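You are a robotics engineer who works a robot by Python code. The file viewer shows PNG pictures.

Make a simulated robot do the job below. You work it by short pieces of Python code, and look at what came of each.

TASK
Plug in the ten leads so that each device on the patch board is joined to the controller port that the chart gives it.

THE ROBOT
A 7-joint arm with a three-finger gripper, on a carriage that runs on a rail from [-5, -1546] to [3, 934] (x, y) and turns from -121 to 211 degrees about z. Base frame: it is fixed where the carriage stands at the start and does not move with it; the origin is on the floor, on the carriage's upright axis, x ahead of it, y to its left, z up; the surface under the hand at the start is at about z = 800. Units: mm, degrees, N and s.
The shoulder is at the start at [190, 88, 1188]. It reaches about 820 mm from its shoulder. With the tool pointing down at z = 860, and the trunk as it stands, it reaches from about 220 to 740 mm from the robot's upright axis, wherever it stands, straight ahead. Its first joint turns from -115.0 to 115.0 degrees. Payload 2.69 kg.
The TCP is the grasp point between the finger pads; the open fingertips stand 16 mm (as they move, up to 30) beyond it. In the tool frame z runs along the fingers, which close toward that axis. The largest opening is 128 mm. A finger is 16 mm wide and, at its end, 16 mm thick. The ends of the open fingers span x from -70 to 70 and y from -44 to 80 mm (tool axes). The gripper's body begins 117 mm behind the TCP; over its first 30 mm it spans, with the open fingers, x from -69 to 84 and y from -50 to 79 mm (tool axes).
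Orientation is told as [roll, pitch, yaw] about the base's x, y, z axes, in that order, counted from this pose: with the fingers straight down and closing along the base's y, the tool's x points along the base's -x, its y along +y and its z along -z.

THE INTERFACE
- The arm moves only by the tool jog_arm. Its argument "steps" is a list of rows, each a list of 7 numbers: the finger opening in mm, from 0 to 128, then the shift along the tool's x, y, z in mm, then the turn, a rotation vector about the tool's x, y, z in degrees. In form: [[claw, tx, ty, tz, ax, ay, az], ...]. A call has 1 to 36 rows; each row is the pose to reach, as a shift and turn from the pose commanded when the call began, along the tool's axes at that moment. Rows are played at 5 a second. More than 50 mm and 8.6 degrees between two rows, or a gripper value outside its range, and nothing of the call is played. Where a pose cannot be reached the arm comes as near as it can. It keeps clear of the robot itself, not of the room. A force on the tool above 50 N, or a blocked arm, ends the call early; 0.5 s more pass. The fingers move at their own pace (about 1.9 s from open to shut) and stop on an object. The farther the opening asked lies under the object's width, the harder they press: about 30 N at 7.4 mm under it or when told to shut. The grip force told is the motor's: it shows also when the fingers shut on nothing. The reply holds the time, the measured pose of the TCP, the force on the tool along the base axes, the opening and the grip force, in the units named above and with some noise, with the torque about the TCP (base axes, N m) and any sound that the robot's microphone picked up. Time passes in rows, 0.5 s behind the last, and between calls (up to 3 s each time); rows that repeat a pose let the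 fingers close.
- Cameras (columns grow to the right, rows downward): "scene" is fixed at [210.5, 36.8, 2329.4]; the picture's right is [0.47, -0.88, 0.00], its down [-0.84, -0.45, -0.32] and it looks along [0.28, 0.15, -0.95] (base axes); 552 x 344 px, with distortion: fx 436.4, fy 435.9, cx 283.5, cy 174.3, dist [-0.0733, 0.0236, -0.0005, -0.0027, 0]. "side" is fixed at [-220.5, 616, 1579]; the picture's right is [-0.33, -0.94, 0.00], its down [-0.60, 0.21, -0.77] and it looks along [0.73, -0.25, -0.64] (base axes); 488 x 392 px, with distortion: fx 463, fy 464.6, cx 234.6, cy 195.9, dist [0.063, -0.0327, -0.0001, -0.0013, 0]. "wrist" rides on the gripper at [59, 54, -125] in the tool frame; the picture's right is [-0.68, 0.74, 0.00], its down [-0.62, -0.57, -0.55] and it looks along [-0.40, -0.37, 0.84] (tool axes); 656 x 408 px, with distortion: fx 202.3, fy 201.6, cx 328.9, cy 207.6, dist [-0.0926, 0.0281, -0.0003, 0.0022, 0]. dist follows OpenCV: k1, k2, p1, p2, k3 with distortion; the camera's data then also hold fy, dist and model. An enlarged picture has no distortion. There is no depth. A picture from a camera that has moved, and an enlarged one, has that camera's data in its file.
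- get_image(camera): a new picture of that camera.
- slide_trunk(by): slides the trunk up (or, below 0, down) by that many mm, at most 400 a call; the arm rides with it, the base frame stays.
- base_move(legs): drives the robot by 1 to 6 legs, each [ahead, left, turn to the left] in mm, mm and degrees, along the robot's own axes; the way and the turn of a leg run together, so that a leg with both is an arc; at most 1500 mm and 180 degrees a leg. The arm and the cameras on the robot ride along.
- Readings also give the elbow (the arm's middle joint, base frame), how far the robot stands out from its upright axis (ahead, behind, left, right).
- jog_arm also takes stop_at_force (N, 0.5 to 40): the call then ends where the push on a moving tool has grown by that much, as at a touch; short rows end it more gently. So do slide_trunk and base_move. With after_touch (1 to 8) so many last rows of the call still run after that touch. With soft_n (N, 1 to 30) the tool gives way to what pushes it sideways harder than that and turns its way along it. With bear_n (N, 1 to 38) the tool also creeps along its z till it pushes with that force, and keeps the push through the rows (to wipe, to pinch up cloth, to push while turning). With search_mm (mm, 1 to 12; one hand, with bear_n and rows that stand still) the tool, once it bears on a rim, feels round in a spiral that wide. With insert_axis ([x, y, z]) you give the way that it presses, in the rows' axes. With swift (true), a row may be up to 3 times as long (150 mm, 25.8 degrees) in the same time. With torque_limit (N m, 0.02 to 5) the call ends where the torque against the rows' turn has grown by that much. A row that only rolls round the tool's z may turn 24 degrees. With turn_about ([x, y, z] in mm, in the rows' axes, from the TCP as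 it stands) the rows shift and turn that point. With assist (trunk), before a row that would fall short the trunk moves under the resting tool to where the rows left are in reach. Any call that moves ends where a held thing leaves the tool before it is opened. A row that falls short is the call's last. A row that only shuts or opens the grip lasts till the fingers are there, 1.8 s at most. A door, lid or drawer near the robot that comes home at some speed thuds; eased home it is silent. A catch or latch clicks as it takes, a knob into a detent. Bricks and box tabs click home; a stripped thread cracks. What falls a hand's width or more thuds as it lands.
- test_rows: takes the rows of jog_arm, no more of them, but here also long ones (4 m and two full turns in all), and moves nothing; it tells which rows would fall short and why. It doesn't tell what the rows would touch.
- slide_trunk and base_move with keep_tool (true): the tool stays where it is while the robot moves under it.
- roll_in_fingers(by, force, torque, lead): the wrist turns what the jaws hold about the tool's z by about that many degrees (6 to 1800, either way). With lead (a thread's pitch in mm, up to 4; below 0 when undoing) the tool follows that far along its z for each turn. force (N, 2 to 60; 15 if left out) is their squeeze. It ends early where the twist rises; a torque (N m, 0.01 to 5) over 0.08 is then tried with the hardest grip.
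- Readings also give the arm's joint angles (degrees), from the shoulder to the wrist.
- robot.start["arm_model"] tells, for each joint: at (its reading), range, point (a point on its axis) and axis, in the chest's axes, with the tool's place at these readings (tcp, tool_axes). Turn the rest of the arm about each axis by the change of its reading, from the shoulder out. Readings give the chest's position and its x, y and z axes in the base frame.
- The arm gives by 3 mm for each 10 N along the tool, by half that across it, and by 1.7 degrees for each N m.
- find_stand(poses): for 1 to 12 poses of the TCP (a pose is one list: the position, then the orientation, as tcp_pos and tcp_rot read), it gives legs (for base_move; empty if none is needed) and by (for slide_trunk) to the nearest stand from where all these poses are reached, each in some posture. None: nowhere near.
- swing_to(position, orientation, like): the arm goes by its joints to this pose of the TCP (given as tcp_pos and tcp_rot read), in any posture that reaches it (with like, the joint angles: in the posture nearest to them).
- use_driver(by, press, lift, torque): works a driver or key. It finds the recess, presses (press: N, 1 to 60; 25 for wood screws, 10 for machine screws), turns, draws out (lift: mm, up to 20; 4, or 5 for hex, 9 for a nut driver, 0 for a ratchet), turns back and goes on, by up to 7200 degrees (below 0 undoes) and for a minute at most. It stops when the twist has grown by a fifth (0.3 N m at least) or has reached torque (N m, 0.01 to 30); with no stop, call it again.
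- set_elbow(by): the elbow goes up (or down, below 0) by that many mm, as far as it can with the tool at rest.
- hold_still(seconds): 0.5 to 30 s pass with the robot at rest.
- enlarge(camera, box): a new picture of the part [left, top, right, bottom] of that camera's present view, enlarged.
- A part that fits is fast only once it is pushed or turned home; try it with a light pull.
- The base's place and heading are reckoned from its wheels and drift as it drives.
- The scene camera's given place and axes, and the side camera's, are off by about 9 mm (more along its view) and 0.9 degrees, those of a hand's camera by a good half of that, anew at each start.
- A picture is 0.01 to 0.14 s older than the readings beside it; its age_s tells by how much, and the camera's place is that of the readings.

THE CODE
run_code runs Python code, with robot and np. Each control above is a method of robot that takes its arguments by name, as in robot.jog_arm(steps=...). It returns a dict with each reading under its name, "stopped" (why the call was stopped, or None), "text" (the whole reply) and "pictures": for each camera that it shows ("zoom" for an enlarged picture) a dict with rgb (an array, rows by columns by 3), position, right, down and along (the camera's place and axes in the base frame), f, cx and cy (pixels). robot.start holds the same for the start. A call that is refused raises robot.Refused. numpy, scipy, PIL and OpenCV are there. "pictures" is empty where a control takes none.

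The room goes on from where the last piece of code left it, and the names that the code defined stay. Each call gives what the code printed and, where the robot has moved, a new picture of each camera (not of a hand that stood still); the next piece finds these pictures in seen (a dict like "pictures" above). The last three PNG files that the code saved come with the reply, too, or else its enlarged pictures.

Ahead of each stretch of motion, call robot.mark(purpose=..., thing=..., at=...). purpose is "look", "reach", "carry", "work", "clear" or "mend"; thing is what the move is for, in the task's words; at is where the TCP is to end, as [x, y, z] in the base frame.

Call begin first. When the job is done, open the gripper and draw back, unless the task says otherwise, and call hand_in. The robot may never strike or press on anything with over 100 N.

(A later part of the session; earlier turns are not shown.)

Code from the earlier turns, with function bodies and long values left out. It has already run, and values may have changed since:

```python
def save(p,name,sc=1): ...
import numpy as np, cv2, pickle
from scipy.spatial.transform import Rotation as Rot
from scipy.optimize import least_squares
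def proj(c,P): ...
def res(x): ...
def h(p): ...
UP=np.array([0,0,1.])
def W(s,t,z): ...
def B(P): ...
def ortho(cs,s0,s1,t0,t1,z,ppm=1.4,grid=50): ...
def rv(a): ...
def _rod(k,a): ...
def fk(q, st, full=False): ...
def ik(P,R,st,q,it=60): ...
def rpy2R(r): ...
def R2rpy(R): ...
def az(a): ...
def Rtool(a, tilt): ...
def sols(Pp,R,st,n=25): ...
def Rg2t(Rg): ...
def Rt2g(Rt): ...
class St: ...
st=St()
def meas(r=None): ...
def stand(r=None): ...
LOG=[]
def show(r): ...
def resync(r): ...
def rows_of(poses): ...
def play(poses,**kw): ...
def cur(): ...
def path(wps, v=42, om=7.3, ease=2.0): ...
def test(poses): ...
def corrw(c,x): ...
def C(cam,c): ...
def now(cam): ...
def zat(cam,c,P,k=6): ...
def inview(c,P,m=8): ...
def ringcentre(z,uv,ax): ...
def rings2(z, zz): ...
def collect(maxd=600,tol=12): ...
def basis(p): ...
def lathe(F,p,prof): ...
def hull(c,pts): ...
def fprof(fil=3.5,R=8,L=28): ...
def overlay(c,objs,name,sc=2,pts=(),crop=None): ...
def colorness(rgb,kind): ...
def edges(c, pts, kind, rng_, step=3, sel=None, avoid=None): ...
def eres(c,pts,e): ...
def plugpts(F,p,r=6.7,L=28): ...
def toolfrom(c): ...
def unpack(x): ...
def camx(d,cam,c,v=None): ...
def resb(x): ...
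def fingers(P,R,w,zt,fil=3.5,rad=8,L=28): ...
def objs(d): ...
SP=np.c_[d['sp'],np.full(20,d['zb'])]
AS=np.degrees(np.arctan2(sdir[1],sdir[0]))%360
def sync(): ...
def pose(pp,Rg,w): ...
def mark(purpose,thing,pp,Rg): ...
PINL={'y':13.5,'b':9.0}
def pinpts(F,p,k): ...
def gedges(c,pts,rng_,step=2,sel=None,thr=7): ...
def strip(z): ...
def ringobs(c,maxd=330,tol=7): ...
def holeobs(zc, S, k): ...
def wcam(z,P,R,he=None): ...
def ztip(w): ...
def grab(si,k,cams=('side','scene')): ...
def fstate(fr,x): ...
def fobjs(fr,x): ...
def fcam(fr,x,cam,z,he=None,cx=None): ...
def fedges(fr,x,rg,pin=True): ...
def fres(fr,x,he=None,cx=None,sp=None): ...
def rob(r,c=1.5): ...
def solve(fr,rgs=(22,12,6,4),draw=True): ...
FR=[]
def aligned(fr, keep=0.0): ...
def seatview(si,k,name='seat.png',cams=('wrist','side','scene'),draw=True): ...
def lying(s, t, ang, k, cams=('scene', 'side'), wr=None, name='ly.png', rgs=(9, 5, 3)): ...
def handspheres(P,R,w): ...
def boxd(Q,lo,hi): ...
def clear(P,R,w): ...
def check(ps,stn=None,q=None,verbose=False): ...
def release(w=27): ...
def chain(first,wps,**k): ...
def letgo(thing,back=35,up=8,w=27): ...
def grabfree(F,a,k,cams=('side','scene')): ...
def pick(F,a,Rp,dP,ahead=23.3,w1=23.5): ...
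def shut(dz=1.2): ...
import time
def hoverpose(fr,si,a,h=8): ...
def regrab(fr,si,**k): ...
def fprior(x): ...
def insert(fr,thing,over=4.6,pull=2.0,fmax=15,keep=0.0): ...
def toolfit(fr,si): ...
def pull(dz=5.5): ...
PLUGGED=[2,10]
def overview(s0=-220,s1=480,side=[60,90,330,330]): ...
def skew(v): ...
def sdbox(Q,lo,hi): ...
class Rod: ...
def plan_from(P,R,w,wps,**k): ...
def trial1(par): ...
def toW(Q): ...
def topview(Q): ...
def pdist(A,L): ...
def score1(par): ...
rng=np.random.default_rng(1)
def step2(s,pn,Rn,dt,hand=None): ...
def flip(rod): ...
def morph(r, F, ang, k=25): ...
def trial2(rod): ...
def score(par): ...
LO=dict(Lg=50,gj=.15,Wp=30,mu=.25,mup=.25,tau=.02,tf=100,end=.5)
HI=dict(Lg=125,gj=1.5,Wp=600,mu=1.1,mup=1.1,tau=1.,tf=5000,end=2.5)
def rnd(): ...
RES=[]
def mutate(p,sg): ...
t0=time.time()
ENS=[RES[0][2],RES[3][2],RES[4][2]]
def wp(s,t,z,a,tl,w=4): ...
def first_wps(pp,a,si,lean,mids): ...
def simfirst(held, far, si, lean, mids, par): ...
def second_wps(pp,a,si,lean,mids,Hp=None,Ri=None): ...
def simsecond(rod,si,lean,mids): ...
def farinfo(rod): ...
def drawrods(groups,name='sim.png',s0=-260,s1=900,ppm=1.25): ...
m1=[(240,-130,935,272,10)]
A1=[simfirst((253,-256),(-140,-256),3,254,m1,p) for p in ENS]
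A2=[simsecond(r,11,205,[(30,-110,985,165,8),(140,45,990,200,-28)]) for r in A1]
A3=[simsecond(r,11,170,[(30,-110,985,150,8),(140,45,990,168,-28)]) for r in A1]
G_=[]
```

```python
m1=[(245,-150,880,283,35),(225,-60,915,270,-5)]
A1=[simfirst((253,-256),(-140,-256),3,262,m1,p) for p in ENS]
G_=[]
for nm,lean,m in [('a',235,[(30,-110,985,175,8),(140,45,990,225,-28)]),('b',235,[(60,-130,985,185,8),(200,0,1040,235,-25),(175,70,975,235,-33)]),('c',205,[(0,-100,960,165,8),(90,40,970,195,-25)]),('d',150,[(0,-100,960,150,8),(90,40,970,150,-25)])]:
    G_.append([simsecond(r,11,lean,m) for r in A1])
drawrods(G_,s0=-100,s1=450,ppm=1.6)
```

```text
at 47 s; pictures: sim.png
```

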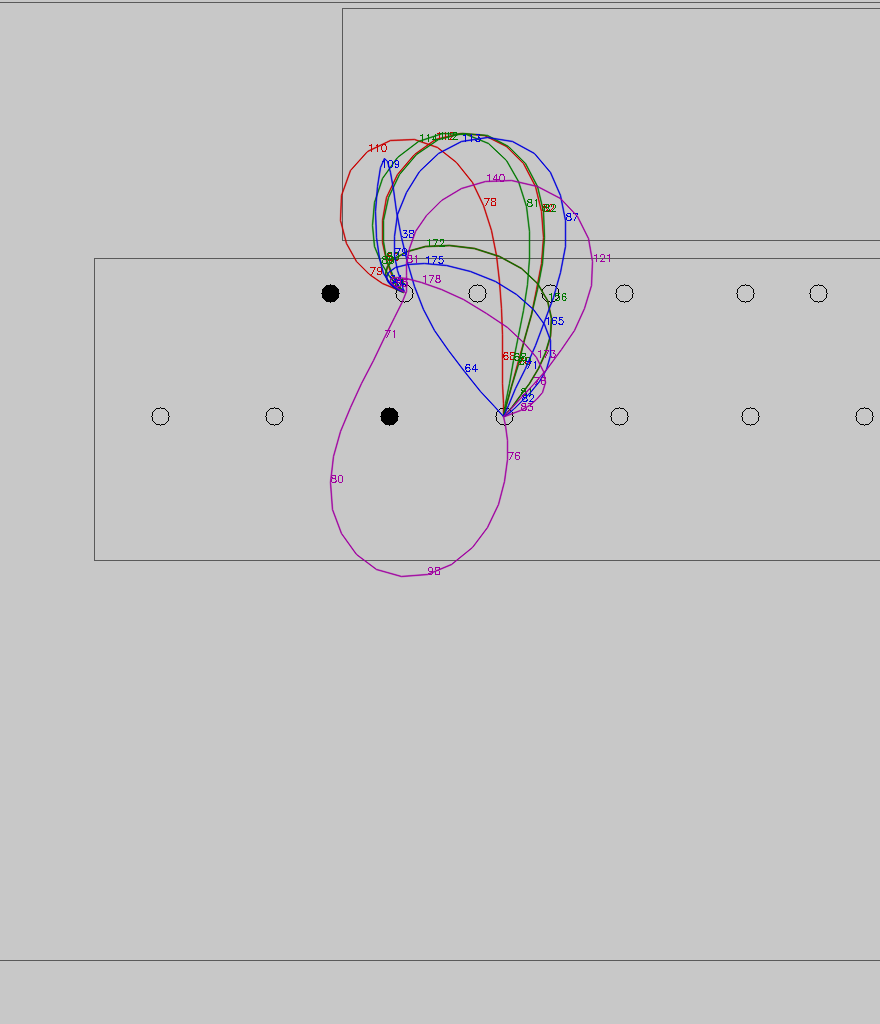

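```python
G_=[]
for nm,lean,m in [('low',262,[(210,-130,885,283,35),(110,-55,920,270,-5)]),('hi',262,[(200,-120,950,283,25),(110,-45,960,270,-15)])]:
    A=[simfirst((253,-170),(-140,-170),1,lean,m,p) for p in ENS]; G_.append(A); print(nm,[farinfo(r) for r in A])
A1=G_[0]
for nm,lean,m in [('a',205,[(20,-110,985,160,8),(220,40,990,195,-28)]),('d',175,[(20,-110,985,150,8),(220,40,990,170,-28)])]:
    G_.append([simsecond(r,14,lean,m) for r in A1])
drawrods(G_,s0=-260,s1=450,ppm=1.5)
```

```text
low ['front (-197,-193,807) heading -114 wrist x 684 y 699', 'front (-201,-196,809) heading -119 wrist x 676 y 679', 'front (-217,-205,809) heading -156 wrist x 580 y 541']
hi ['front (-159,-193,808) heading -102 wrist x 695 y 725', 'front (-172,-189,809) heading -173 wrist x 545 y 459', 'front (-181,-183,809) heading -169 wrist x 564 y 478']
at 47 s; pictures: sim.png
```

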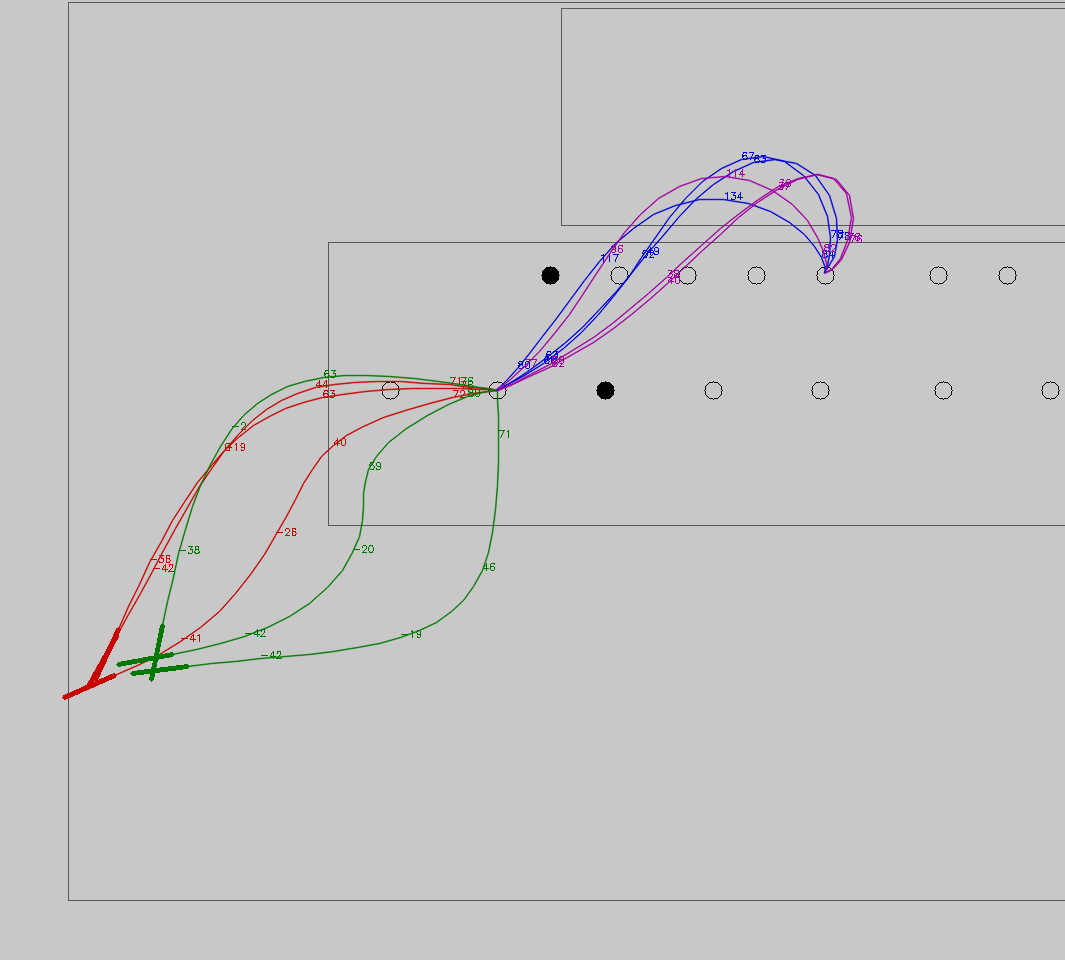

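```python
G_=[]
for nm,lean,m in [('low',256,[(275,-150,880,283,35),(285,-60,915,268,-5)]),('right',256,[(320,-210,875,289,38),(315,-70,915,272,-8)]),('right2',256,[(345,-240,865,289,42),(335,-90,910,275,0)])]:
    A=[simfirst((253,-256),(-140,-256),4,lean,m,p) for p in ENS]; G_.append(A); print(nm,[farinfo(r) for r in A])
A1=G_[1]
for nm,lean,m in [('a',215,[(100,-110,985,170,8),(225,45,990,208,-28)]),('d',180,[(100,-110,985,155,8),(225,45,990,178,-28)])]:
    G_.append([simsecond(r,13,lean,m) for r in A1])
drawrods(G_,s0=-160,s1=500,ppm=1.5)
```

```text
low ['front (-23,-197,807) heading -139 wrist x 701 y 424', 'front (-30,-209,807) heading -138 wrist x 690 y 430', 'front (-27,-215,808) heading -136 wrist x 690 y 434']
right ['front (-7,-219,807) heading -134 wrist x 697 y 423', 'front (-14,-230,809) heading -133 wrist x 686 y 429', 'front (-8,-235,809) heading -129 wrist x 690 y 438']
right2 ['front (1,-230,807) heading -132 wrist x 694 y 421', 'front (-5,-241,809) heading -131 wrist x 683 y 427', 'front (2,-246,810) heading -127 wrist x 687 y 438']
at 47 s; pictures: sim.png
```

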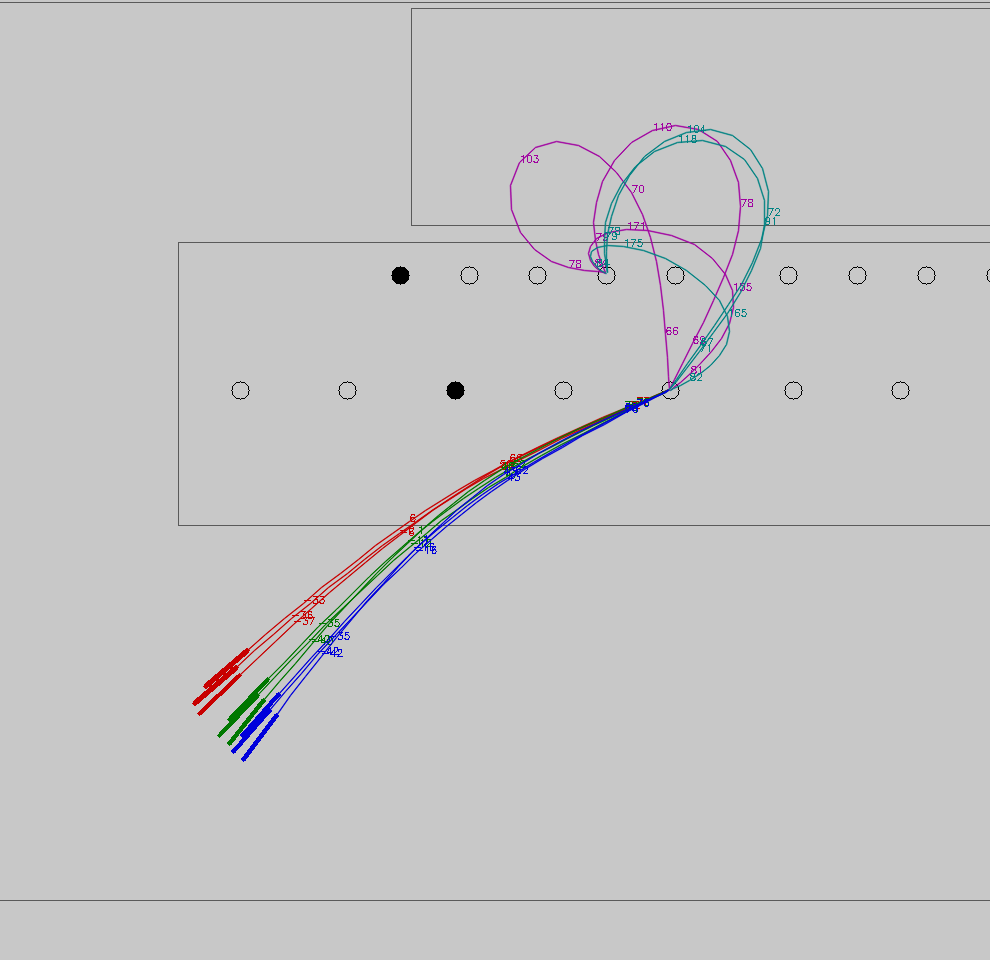

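```python
def prepose(F,a,mis=0,th=55,ahead=22.3):
    Rp=Rtool(a+mis,th); G=F-ahead*az(a); G[2]=807.9; return Rp,G,G-18*Rp[:,2]+[0,0,10]
F,a0,_=lying(291,-256,0,'y',name=None)
Rp,G,pre=prepose(F,a0)
ps=path([wp(130,-90,965,235,-2,28),wp(225,-235,870,282,46,28),(pre,Rp,28)]); check(ps); test(ps)
mark('reach','yellow lead for PEDAL, first plug',G,Rp)
r=play(ps); F,a0,dP=grabfree(F,a0,'y')
```

```text
plug front [ 290.64 -256.77  807.03] heading -0.2 az 289.0 pitch 0.1 [63, 54]
18 rows; ik err 0.0 q end [-19. -33.  53. 113. -72.  74.  -4.] min [-20. -33.  33.  65. -72.  22. -34.] max [-15.  -7.  53. 113. -10.  96.  17.] max step 14.0 {'table': (20, 17), 'board': (71, 0), 'dev': (61, 0), 'chart': (107, 0), 'plugs': (38, 0)}
18 rows: every row is in reach
t 51.4 stop None P [497.7, 293.9, 853.6] [-35.4, 46.1, 63.6] F [-0.2, 0.4, 0.8] T [-0.01, 0.01, 0.01] w 27.9 g 0.1 q [-19.2, -31.5, 53.0, 113.1, -72.1, 75.2, -5.0] chest [0.4, 196.2, 1084.6]
    ["joints allow a turn about the tool's z of: [260.0, -170.0]"]
    err [ 1.85 -0.5   3.13] [-0.78  0.49 -0.3 ]
plug [ 290.51 -256.69  806.93] moved [ 0.03  0.15 -0.1 ] az 289.1 pitch -0.6 tool-cmd [2.28 0.65 2.97] [-0.87  0.5  -0.31] [43, 23, 36] [123, 64, 48]
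at 51 s; pictures: scene, wrist, side, free.png
```

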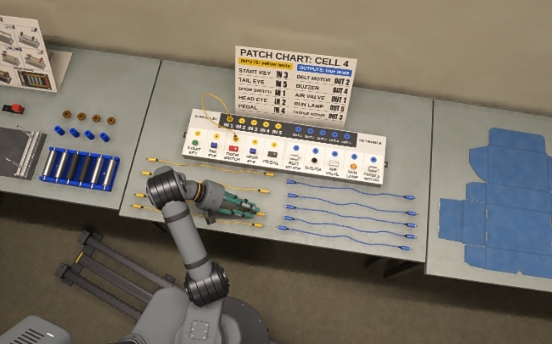

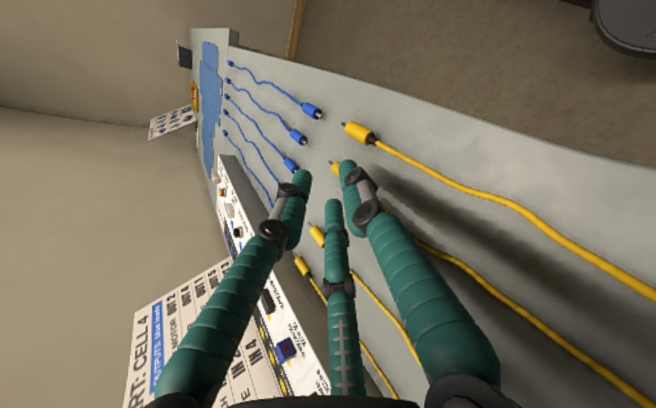

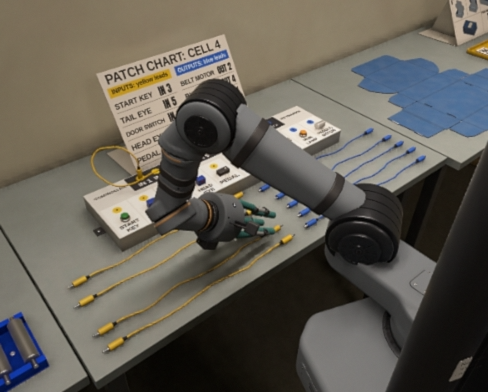

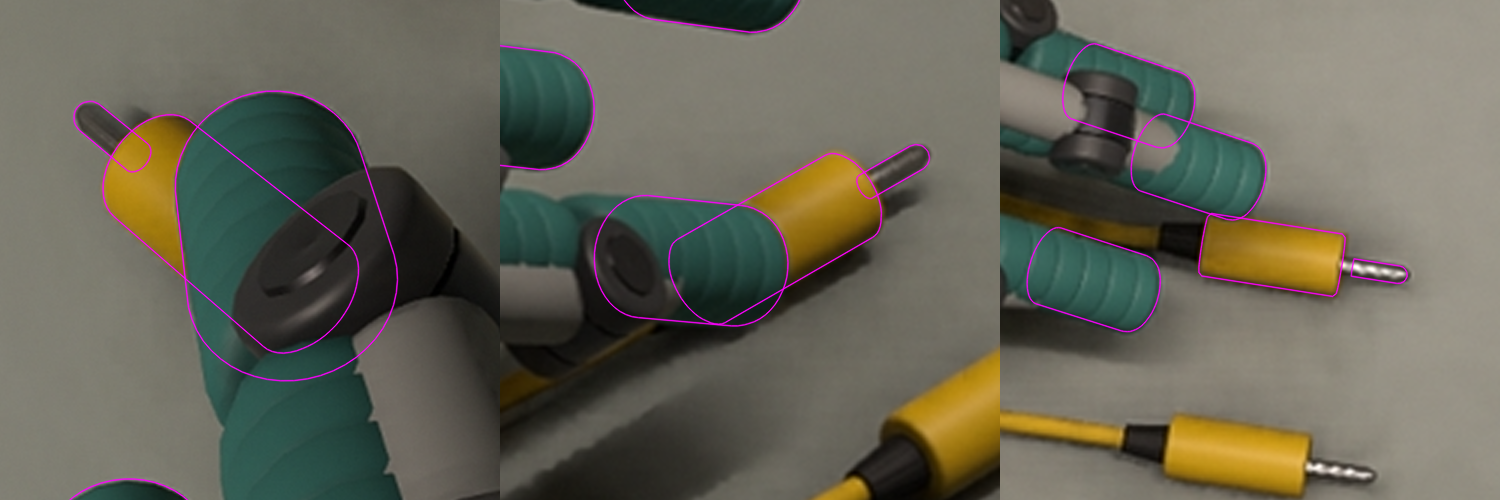

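```python
st.R=rv([-0.87,0.5,-0.31])@st.R
def play(poses,**kw):
    r=robot.jog_arm(steps=rows_of(poses),**kw); st.r=r; LOG.append(r); st.w=poses[-1][2]
    P,R=meas(r)
    if r['stopped'] and 'force on the tool changed' in r['stopped']:
        P1,_=toolfrom(now('wrist')); st.P=np.r_[poses[-1][0][:2],(P[2]+P1[2])/2]; st.R=poses[-1][1].copy()
    elif r['stopped']: st.P,st.R=P,R
    else: st.P,st.R=poses[-1][0].copy(),poses[-1][1].copy()
    show(r); print('    err',P-st.P,np.degrees(Rot.from_matrix(R@st.R.T).as_rotvec()))
    return r
def show(r):
    ex=[l for l in r['text'].split('\n') if l.split(':')[0] in('heard','mean force') or 'short' in l]
    print('t',r['time'],'stop',(r['stopped'] or '-')[:70],'P',r['tcp_pos'],'F',r['force'],'w',r['width'],'g',r['grip_force'],'q',r['joint angles'],'chest',r['chest position'],ex)
def rotsync():
    R=Rot.from_matrix([toolfrom(now('wrist'))[1],meas()[1]]).mean().as_matrix(); d=Rot.from_matrix(R@st.R.T).as_rotvec()
    if np.degrees(np.linalg.norm(d))>0.45: st.R=Rot.from_rotvec(d*.8).as_matrix()@st.R
def inhand(k,th=55,mis=0,**kw):
    f=grab(None,k,**kw); f['x'][6:]=[0,-1.6,24.5,55-th,-mis*.85,-1.7]; return solve(f)
def carry_to(fr,si,lean,mids,a,thing,lift=32,back=5,top=28,run=True):
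    pp,Rg=cur(); Hp,Ri=hoverpose(fr,si,lean,8.5); ax=Rg[:,0]
    ps=path([(pp+[0,0,lift]-back*az(a),rv(-3*ax*np.sign((np.cross(UP,az(a))@ax))*-1)@Rg,4)]+[wp(*m) for m in mids]+[(Hp+[0,0,top],Ri,4),(Hp,Ri,4)])
    check(ps); print('   seated:',{k:round(v) for k,v in clear(*pose(Hp-[0,0,8.5+PINL[fr['k']]],Ri,15.5)).items()})
    t=robot.test_rows(steps=rows_of(ps))['text']
    if 'every row is in reach' not in t: print(t); return None
    if not run: return ps
    mark('carry',thing,Hp-[0,0,8.5+PINL[fr['k']]],Ri); r=play(ps)
    if r['stopped']: return None
    f=regrab(fr,si); FR.append(f); return f
ok=pick(F,a0,Rp,dP,ahead=22.5)
if ok:
    shut(); fr=inhand('y')
    if 14<st.r['width']<19 and 22<fr['x'][8]<27:
        fr=carry_to(fr,4,256,[(320,-210,875,289,38),(315,-70,915,272,-8)],a0,'yellow lead to PEDAL socket')
```

```text
t 54.1 stop stopped in row 10: the force on the tool changed by as much as was ask P [497.8, 278.7, 832.2] F [0.6, 0.2, 0.5] w 23.7 g 0.1 q [-16.8, -33.1, 55.7, 114.8, -73.4, 70.5, 1.4] chest [0.2, 196.1, 1084.5] []
touch at pinch z 810.0, plug axis 806.9
t 55.1 stop - P [497.6, 278.4, 830.7] F [-1.3, 0.0, 2.7] w 16.6 g 29.7 q [-16.9, -33.0, 56.1, 114.4, -73.4, 70.6, 1.3] chest [1.2, 196.9, 1084.0] []
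    err [-2.96 -2.38 -0.32] [ 0.18 -0.06 -0.23]
tool-given [ 0.32  2.63  0.17 -0.04  0.29  0.01] | in hand: side -0.3 up -0.8 ahead 24.3 pitch -1.1 yaw 1.3 dw -1.2 | rings 0 False med res 0.21 [[72, 44], [25, 23], [22, 0]]
17 rows; ik err 0.1 q end [  2.   2.  62.  49.  13.  81. -86.] min [-17. -33.  33.  35. -73.  62. -87.] max [  3.   2.  62. 118.  13.  97.  -1.] max step 12.0 {'table': (15, 0), 'board': (32, 16), 'dev': (18, 16), 'chart': (111, 16), 'plugs': (131, 16)}
   seated: {'table': 51, 'board': 7, 'dev': 5, 'chart': 95, 'plugs': 126}
t 58.9 stop - P [746.8, 306.9, 907.0] F [-0.1, -0.2, -0.4] w 16.6 g 29.7 q [4.1, -0.2, 61.2, 50.4, 14.3, 79.9, -86.4] chest [1.6, 197.0, 1084.0] []
    err [-3.15 -2.02 -2.25] [ 0.34 -0.01 -0.04]
tool-given [ 0.27  0.96  0.11 -0.11  0.18 -0.02] | in hand: side 0.1 up -1.7 ahead 24.8 pitch 0.4 yaw 1.2 dw -1.0 | rings 10 True med res 0.23 [[54, 40], [28, 16], [6, 0]]
tip-socket [-2.53 -0.2   6.69] lean deg [-0.6  -1.11] | tool-cmd [-2.7  -0.34 -1.31] [ 0.27  0.12 -0.05]
at 59 s; pictures: scene, wrist, side, fit.png
```

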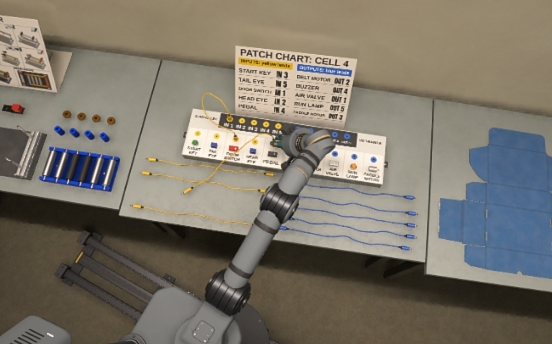

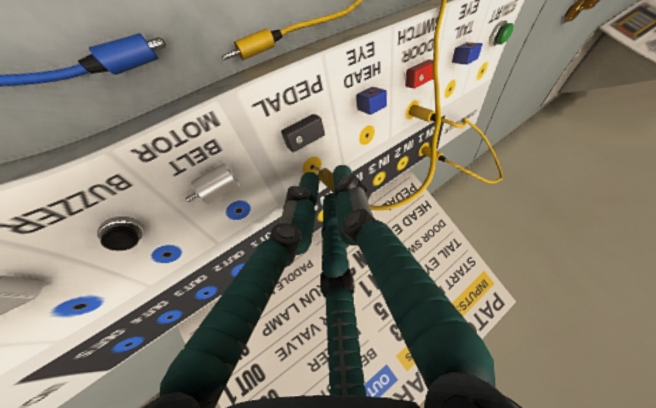

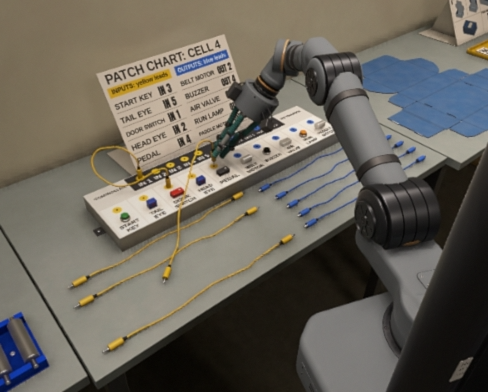

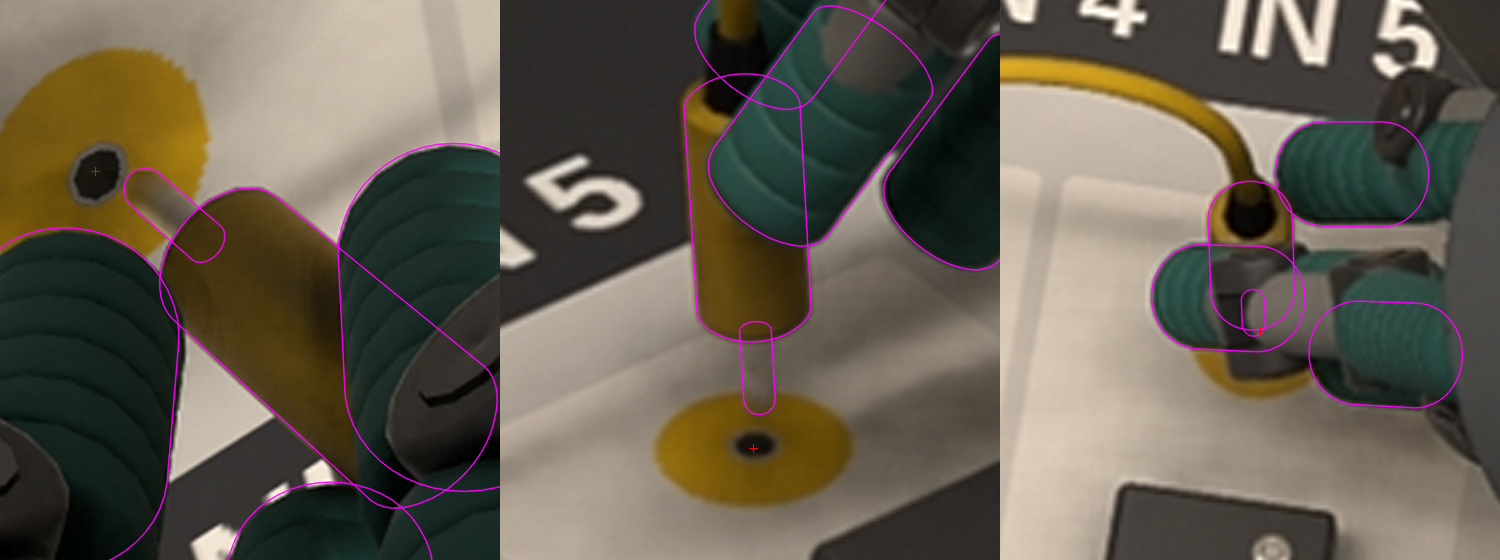

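```python
def lineup(fr,thing,hh=2.5):
    Pa,Ra,h0=aligned(fr); L=PINL[fr['k']]
    robot.mark(purpose='work',thing=thing,at=[round(float(v),1) for v in Pa-[0,0,L]])
    zs=list(np.linspace(h0,hh,max(int((h0-hh)/4)+2,3))[1:]); play([(Pa+[0,0,z],Ra,4) for z in zs])
    f=grab(fr['si'],fr['k']); f['x'][6:]=fr['x'][6:]; f['lock']=fr['x'][6:].copy(); return solve(f,rgs=(8,5,4,3))
def press(fr,thing,fmax=19):
    Pa,Ra,h0=aligned(fr); L=PINL[fr['k']]
    robot.mark(purpose='work',thing=thing,at=[round(float(v),1) for v in Pa-[0,0,L]])
    zs=list(np.arange(h0-2.5,3.5,-3))+[min(1.8,h0-.5),0,-2.5]+list(np.arange(-6,-L-22,-3.5))
    r=play([(Pa+[0,0,z],Ra,4) for z in zs],stop_at_force=fmax); return 'snap' in r['text']
f2=lineup(fr,'yellow lead into PEDAL socket')
```

```text
t 59.7 stop - P [749.0, 306.4, 902.7] F [-0.4, 0.9, 0.5] w 16.6 g 29.2 q [4.3, -0.1, 61.3, 51.8, 16.4, 78.4, -87.9] chest [1.5, 197.1, 1083.9] []
    err [-2.9  -1.64 -1.86] [ 0.07 -0.14 -0.14]
tool-given [-0.5   1.16  0.39 -0.09  0.13  0.06] | in hand: side 0.1 up -1.7 ahead 24.7 pitch 0.6 yaw 1.0 dw -1.0 | rings 9 False med res 0.21 [[17, 43], [34, 21], [9, 0]]
tip-socket [-1.05 -0.36  3.03] lean deg [-0.18 -0.39] | tool-cmd [-3.63 -0.32 -0.83] [ 0.03  0.04 -0.03]
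at 60 s; pictures: scene, wrist, side, fit.png
```

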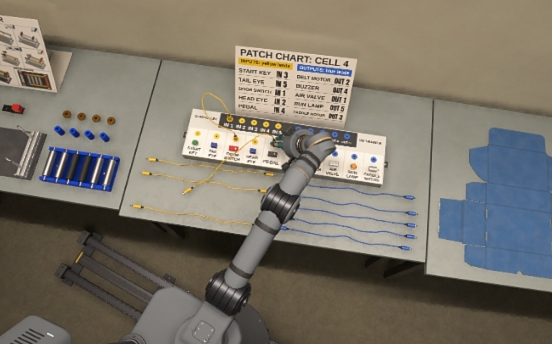

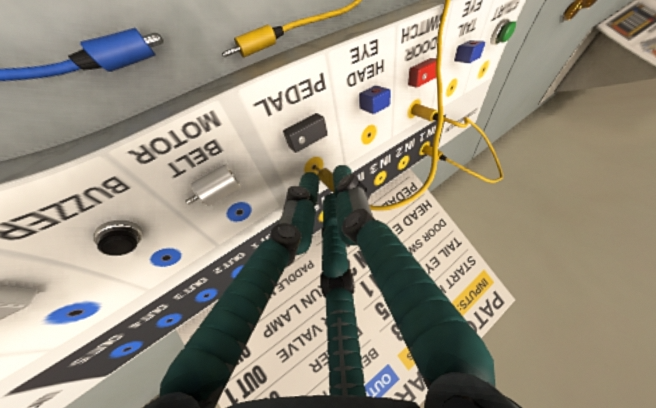

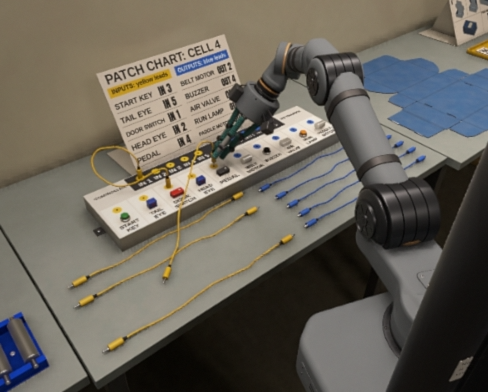

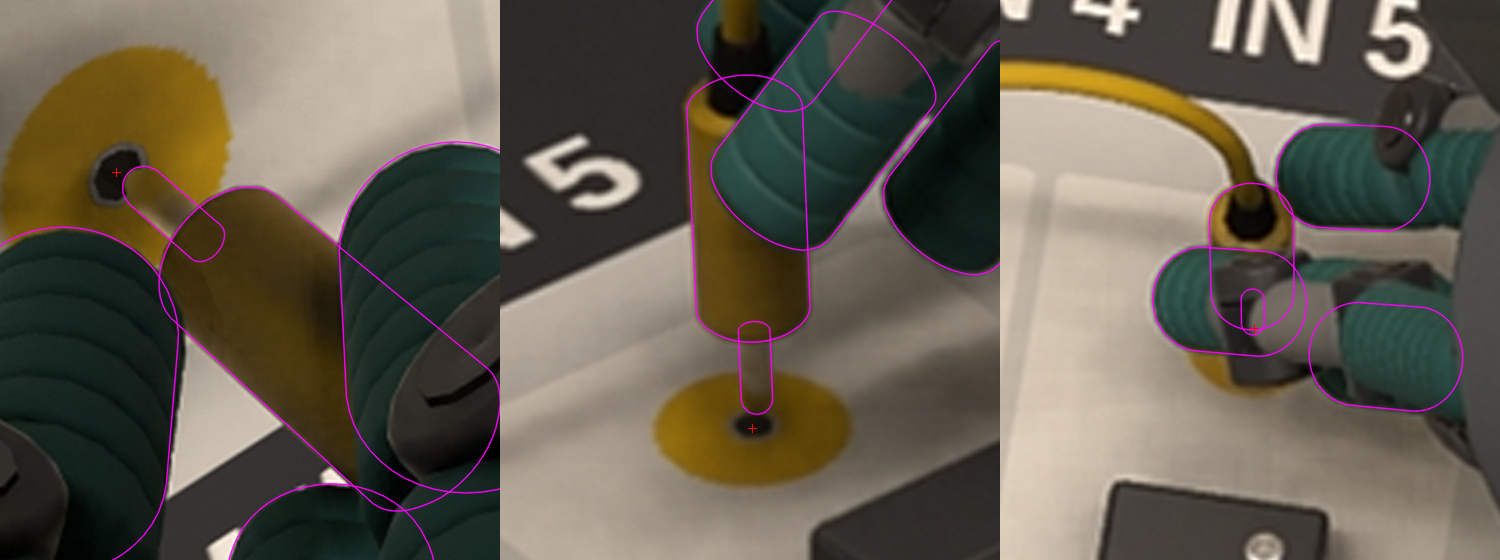

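```python
def pull(dz=None):
    fz=st.r['force'][2]; dz=dz or float(np.clip(3.0+0.65*fz,3,8)); P0=st.P.copy()
    r=play([(P0+[0,0,z],st.R,4) for z in(dz*.6,dz,dz,dz)]); return r
if press(f2,'yellow lead into PEDAL socket'): pull()
f3,c=toolfit(f2,4)
```

```text
t 62.7 stop stopped in row 11: the force on the tool changed by as much as was ask P [750.5, 306.1, 886.8] F [-1.2, -0.7, 3.3] w 16.6 g 29.2 q [4.7, 0.0, 63.6, 52.3, 19.2, 76.3, -89.8] chest [0.9, 196.8, 1083.8] ['heard: snap']
    err [-2.28 -1.93  0.65] [ 0.86 -0.28 -0.24]
t 63.5 stop - P [750.5, 307.0, 886.9] F [0.0, -1.2, -6.4] w 16.6 g 29.7 q [4.3, -0.1, 63.0, 52.5, 17.9, 76.2, -88.6] chest [3.1, 195.7, 1084.5] ['mean force: [0.26, -1.04, -6.04]']
    err [-2.28 -1.03 -4.39] [-0.18  0.15 -0.14]
9 rings; tool-cmd [-3.4   0.01 -4.49] pinch over socket [ 0.23  0.26 24.37] depth if not slipped 13.8
at 64 s; pictures: scene, wrist, side, a.png
```

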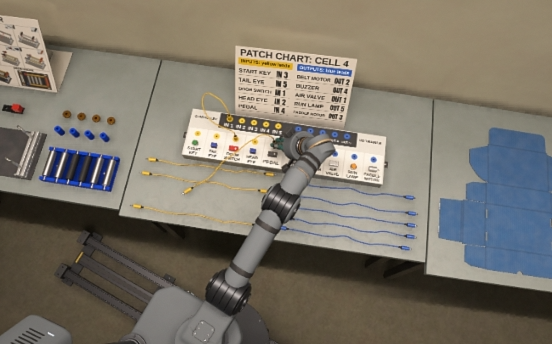

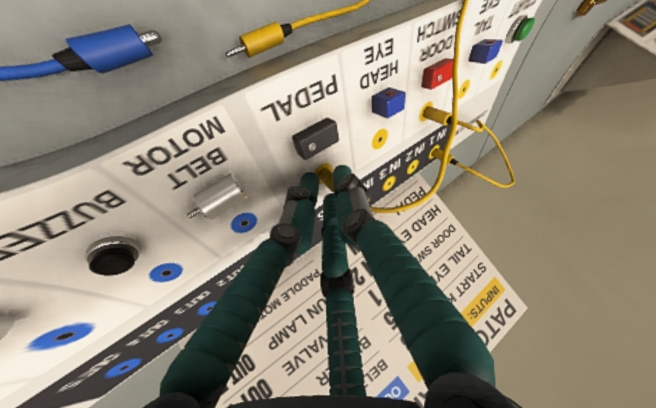

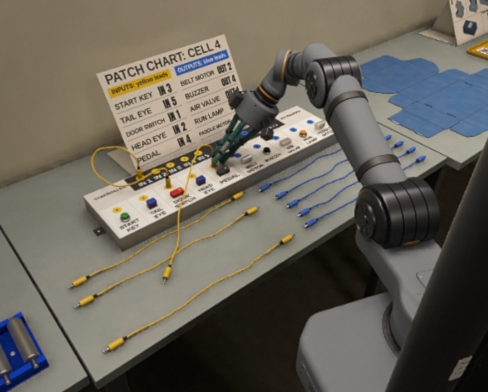

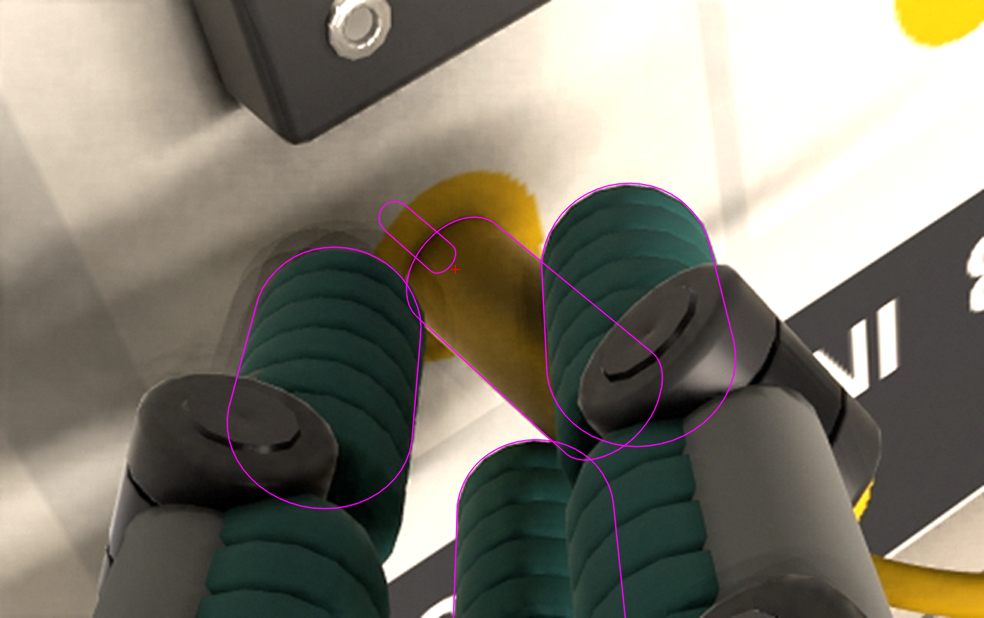

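```python
PLUGGED=[2,10,4]
def pull(dz=None):
    fz=st.r['force'][2]; dz=dz or float(np.clip(2.4+0.55*fz,3,7)); P0=st.P.copy()
    r=play([(P0+[0,0,z],st.R,4) for z in(dz*.6,dz,dz,dz)]); return r
def possync():
    P=(toolfrom(now('wrist'))[0]+meas()[0])/2+[0,1.2,0]; st.P=P; rotsync()
letgo('yellow lead in PEDAL socket',w=28); possync()
overview()
```

```text
t 66.0 stop - P [745.1, 286.9, 924.4] F [-0.5, 0.1, 0.6] w 27.6 g 0.1 q [6.3, -0.2, 59.0, 51.8, 14.8, 82.1, -89.2] chest [0.5, 196.7, 1083.8] []
    err [-3.19 -1.25 -3.35] [ 0.08 -0.15 -0.14]
at 66 s; pictures: scene, wrist, side, top.png, side.png
```

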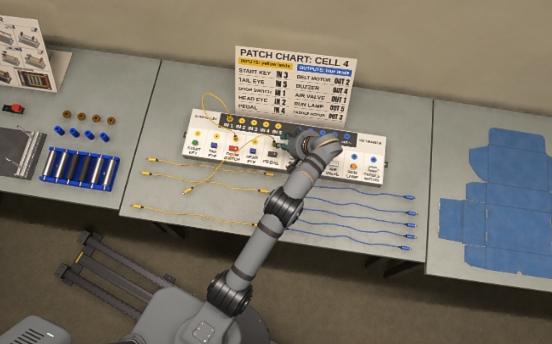

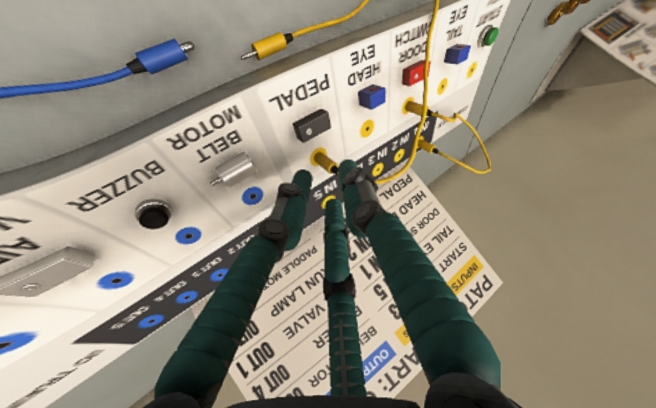

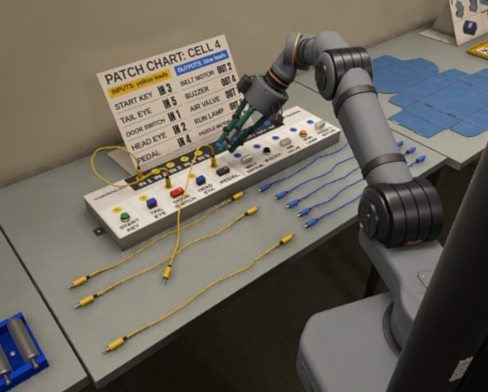

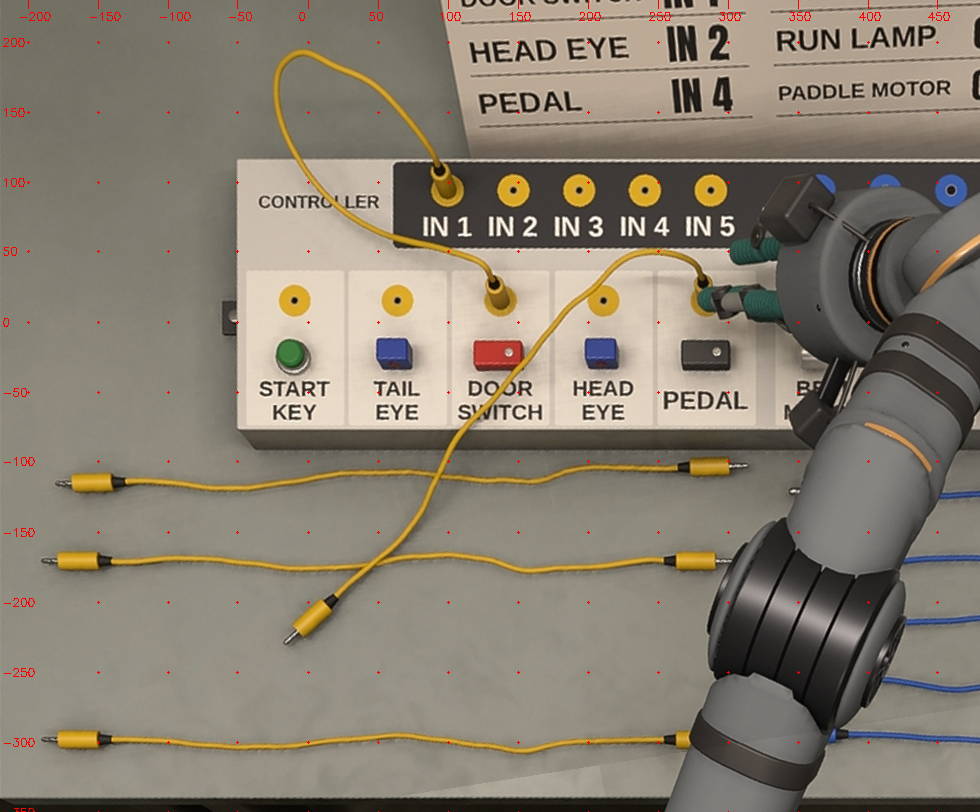

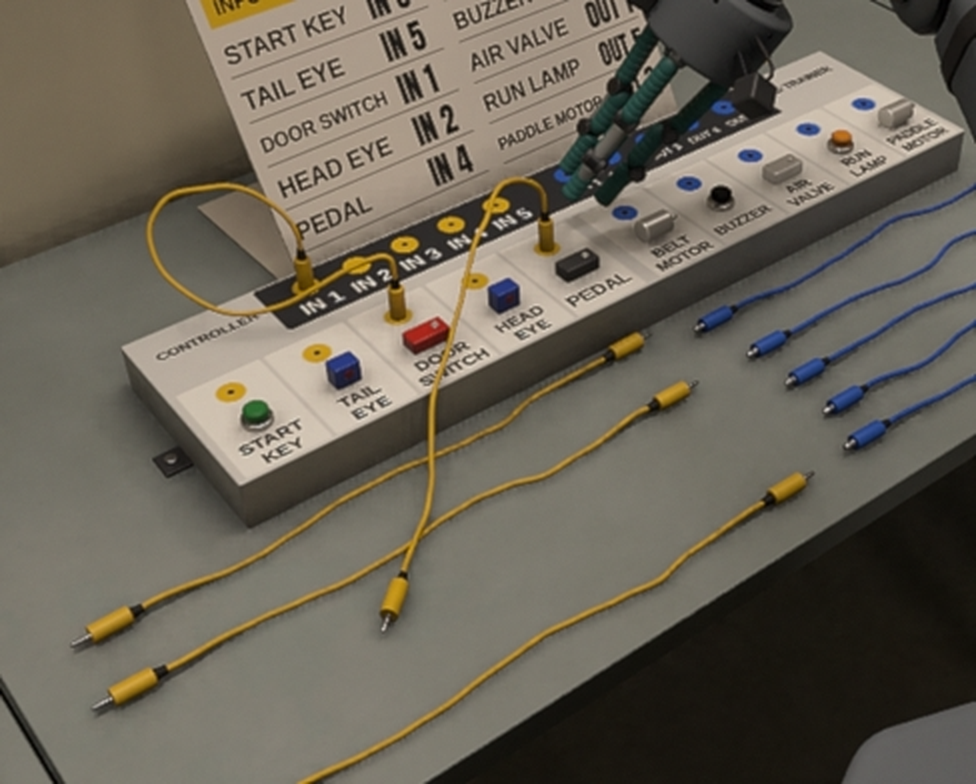

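```python
def approach(F,a,k,mids,thing,mis=0,th=55,ahead=22.5,run=True):
    Rp,G,pre=prepose(F,a,mis,th,ahead)
    ps=path([wp(*m,28) for m in mids]+[(pre+[0,0,28]-22*az(a+mis),Rtool(a+mis,th-5),28),(pre,Rp,28)]); q=check(ps)
    q2,e=ik(*pose(G,Rp,0)[:2],stand(),q,100); print('   grasp ik',round(e,1),q2.round(0),{k_:round(v) for k_,v in clear(*pose(G+[0,0,1],Rp,23)).items()})
    t=robot.test_rows(steps=rows_of(ps))['text']
    if 'every row is in reach' not in t: print(t); return None
    if not run: return None
    mark('reach',thing,G,Rp); r=play(ps)
    F2,a2,dP=grabfree(F,a,k); return F2,a2,Rp,dP
F,a0,_=lying(-8,-221,-139,'y',name=None)
res_=approach(F,a0,'y',[(200,-110,965,205,0)],'yellow lead for PEDAL, second plug',th=48)
```

```text
plug front [  -7.87 -220.21  806.08] heading -137.9 az 151.3 pitch -1.6 [64, 90]
21 rows; ik err 0.1 q end [-29.  13.  72.  51.  -7. 116.  28.] min [-29.   0.  32.  41. -31.  70. -87.] max [  6.  13.  72.  78.  14. 127.  29.] max step 11.0 {'table': (22, 20), 'board': (44, 20), 'dev': (32, 0), 'chart': (126, 0), 'plugs': (33, 0)}
   grasp ik 0.0 [-32.  16.  73.  54.  -4. 110.  28.] {'table': 2, 'board': 36, 'dev': 26, 'chart': 168, 'plugs': 49}
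t 70.7 stop - P [495.4, 511.1, 855.2] F [-0.2, -0.2, -0.1] w 27.6 g 0.0 q [-27.9, 11.7, 72.2, 50.9, -6.5, 115.8, 27.7] chest [0.3, 196.6, 1083.9] []
    err [ 1.23 -1.55  1.06] [ 0.38 -0.05 -0.06]
plug [  -7.85 -220.45  806.76] moved [-0.22 -0.1   0.69] az 151.5 pitch -0.1 tool-cmd [ 2.31 -1.07  0.6 ] [ 0.49 -0.06  0.06] [62, 56, 39] [113, 73, 38]
at 71 s; pictures: scene, wrist, side, free.png
```

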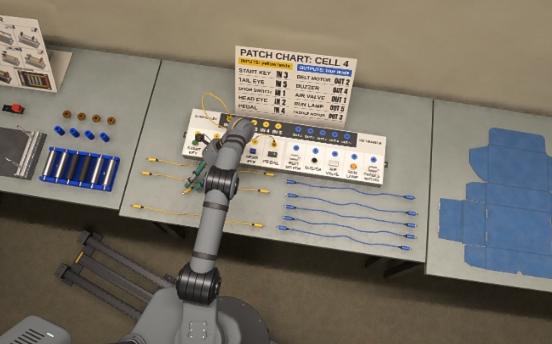

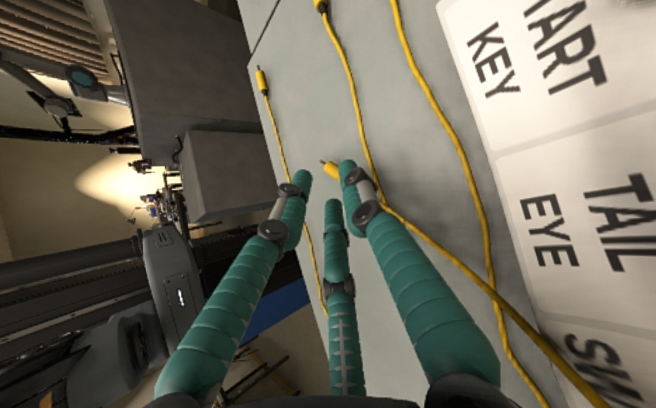

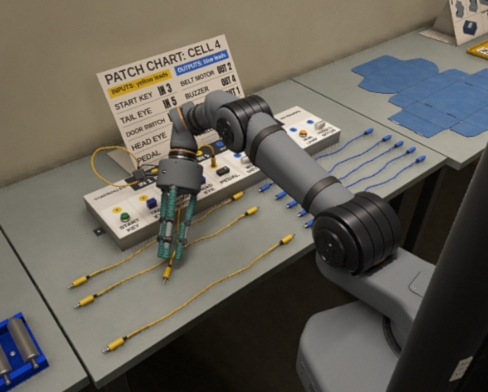

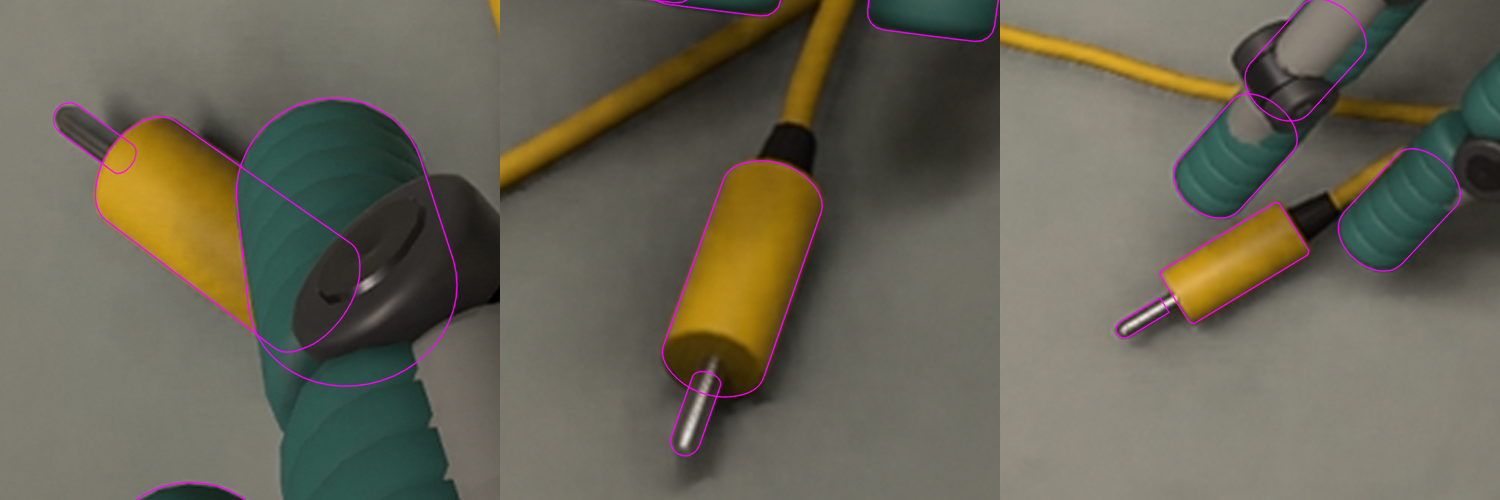

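```python
_gen=fprior
def solve(fr,rgs=(22,12,6,4),draw=True):
    x=fr['x'].copy(); lk=fr.get('lock'); sg=fr.get('sg',[.3,.5,.5,1.2,1.2,.3])
    def pri(y): return _gen(y) if lk is None else np.r_[_gen(y)[:6],(y[6:]-lk)/sg]
    if fr['rings']:
        fr['ED']=[[None]*5 for _ in fr['views']]
        x[:6]=least_squares(lambda y:np.r_[rob(fres(fr,np.r_[y,x[6:]]),8),_gen(np.r_[y,x[6:]])[:6]],x[:6]).x
    for it,rg in enumerate(rgs):
        fedges(fr,x,rg,pin=it>=2); x=least_squares(lambda y:np.r_[rob(fres(fr,y),4 if it==0 else 1.2),pri(y)],x,max_nfev=15).x
    fr['x']=x; P,R,F,p,Fg,pg=fstate(fr,x); tip=F+p*PINL[fr['k']]; rr=fres(fr,x)
    print('tool-given',x[:6],'| in hand: side %.1f up %.1f ahead %.1f pitch %.1f yaw %.1f dw %.1f'%tuple(x[6:]),'| rings',len(fr['rings']),fr['si'] in fr['rings'],'med res %.2f'%np.median(np.abs(rr)),[[0 if e is None else len(e[0]) for e in es[3:]] for es in fr['ED']])
    if fr['si'] is not None: print('tip-socket',tip-SP[fr['si']],'lean deg',np.degrees(p[:2]),'| tool-cmd',P-st.P,np.degrees(Rot.from_matrix(R@st.R.T).as_rotvec()))
    if draw:
        ims=[]
        for cam,z in fr['views']:
            c=fcam(fr,x,cam,z); sc=2 if cam=='wrist' else 4; im=overlay(c,[o for k,o in fobjs(fr,x)],None,sc=sc,pts=[SP[fr['si']]] if fr['si'] is not None else [])
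            u=(proj(c,F-4*p)[0]*sc).astype(int); x0=int(np.clip(u[0]-250,0,im.shape[1]-500)); y0=int(np.clip(u[1]-280,0,im.shape[0]-560)); ims.append(im[y0:y0+560,x0:x0+500])
        save(np.hstack(ims),'fit.png')
    return fr
def regrab(fr,si,**k):
    f=grab(si,fr['k'],**k); f['x'][6:]=fr['x'][6:]; f['lock']=fr['x'][6:].copy(); f['sg']=[.3,.8,.7,3,2.5,.3]; return solve(f)
def take(res_,k,th=55,mis=0,ahead=22.5,w1=24):
    F,a0,Rp,dP=res_
    if not pick(F,a0,Rp,dP,ahead=ahead,w1=w1): print('touch too high or none'); return None
    shut(); fr=inhand(k,th,mis)
    if not(14<st.r['width']<19.5 and 21.5<fr['x'][8]<27.2): print('doubtful grip'); return None
    P=fstate(fr,fr['x'])[0]; st.P[:2]=P[:2]; return fr
a0=res_[1]; fr=take(res_,'y',th=48)
if fr: fr=carry_to(fr,13,185,[(100,-110,985,158,4),(225,45,990,182,-34)],a0,'yellow lead to IN 4',lift=38,back=8)
```

```text
t 73.2 stop stopped in row 9: the force on the tool changed by as much as was aske P [481.6, 518.6, 833.2] F [0.3, 0.4, 0.2] w 24.3 g 0.1 q [-31.1, 14.5, 72.4, 56.2, -2.8, 108.7, 28.6] chest [0.5, 196.6, 1083.8] []
touch at pinch z 809.4, plug axis 806.8
t 74.2 stop - P [481.6, 518.6, 832.7] F [1.3, -1.1, 3.4] w 16.8 g 30.2 q [-31.0, 14.5, 72.6, 56.0, -2.7, 108.8, 28.6] chest [0.3, 196.5, 1083.9] []
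    err [-0.65 -0.45  0.25] [ 0.38 -0.05 -0.06]
tool-given [ 0.39  0.56 -0.37  0.02  0.03  0.1 ] | in hand: side -0.1 up -1.8 ahead 22.7 pitch 5.3 yaw 1.4 dw -1.5 | rings 0 False med res 0.29 [[64, 52], [17, 11], [12, 0]]
18 rows; ik err 0.0 q end [-42.  33.  49.  83. -15.  10.  44.] min [-42.  12.  37.  53. -31.  10.  29.] max [-31.  33.  71.  83.  -4. 112.  44.] max step 13.0 {'table': (15, 0), 'board': (29, 17), 'dev': (36, 0), 'chart': (53, 17), 'plugs': (50, 17)}
   seated: {'table': 47, 'board': 3, 'dev': 38, 'chart': 39, 'plugs': 44}
t 78.2 stop - P [786.7, 392.5, 906.9] F [-0.4, 1.2, -0.7] w 16.8 g 29.9 q [-41.1, 31.7, 48.2, 84.0, -13.4, 8.8, 43.3] chest [0.4, 196.7, 1083.9] []
    err [-1.09 -1.6   1.74] [ 0.33  0.09 -0.04]
tool-given [-0.98  1.38  0.02  0.11  0.02  0.12] | in hand: side 0.1 up -2.1 ahead 22.8 pitch 6.3 yaw 0.9 dw -1.7 | rings 7 True med res 0.27 [[62, 43], [16, 6], [6, 0]]
tip-socket [-2.82  1.14  8.99] lean deg [-1.14  0.87] | tool-cmd [-2.38  0.56  0.58] [0.49 0.13 0.05]
at 78 s; pictures: scene, wrist, side, fit.png
```

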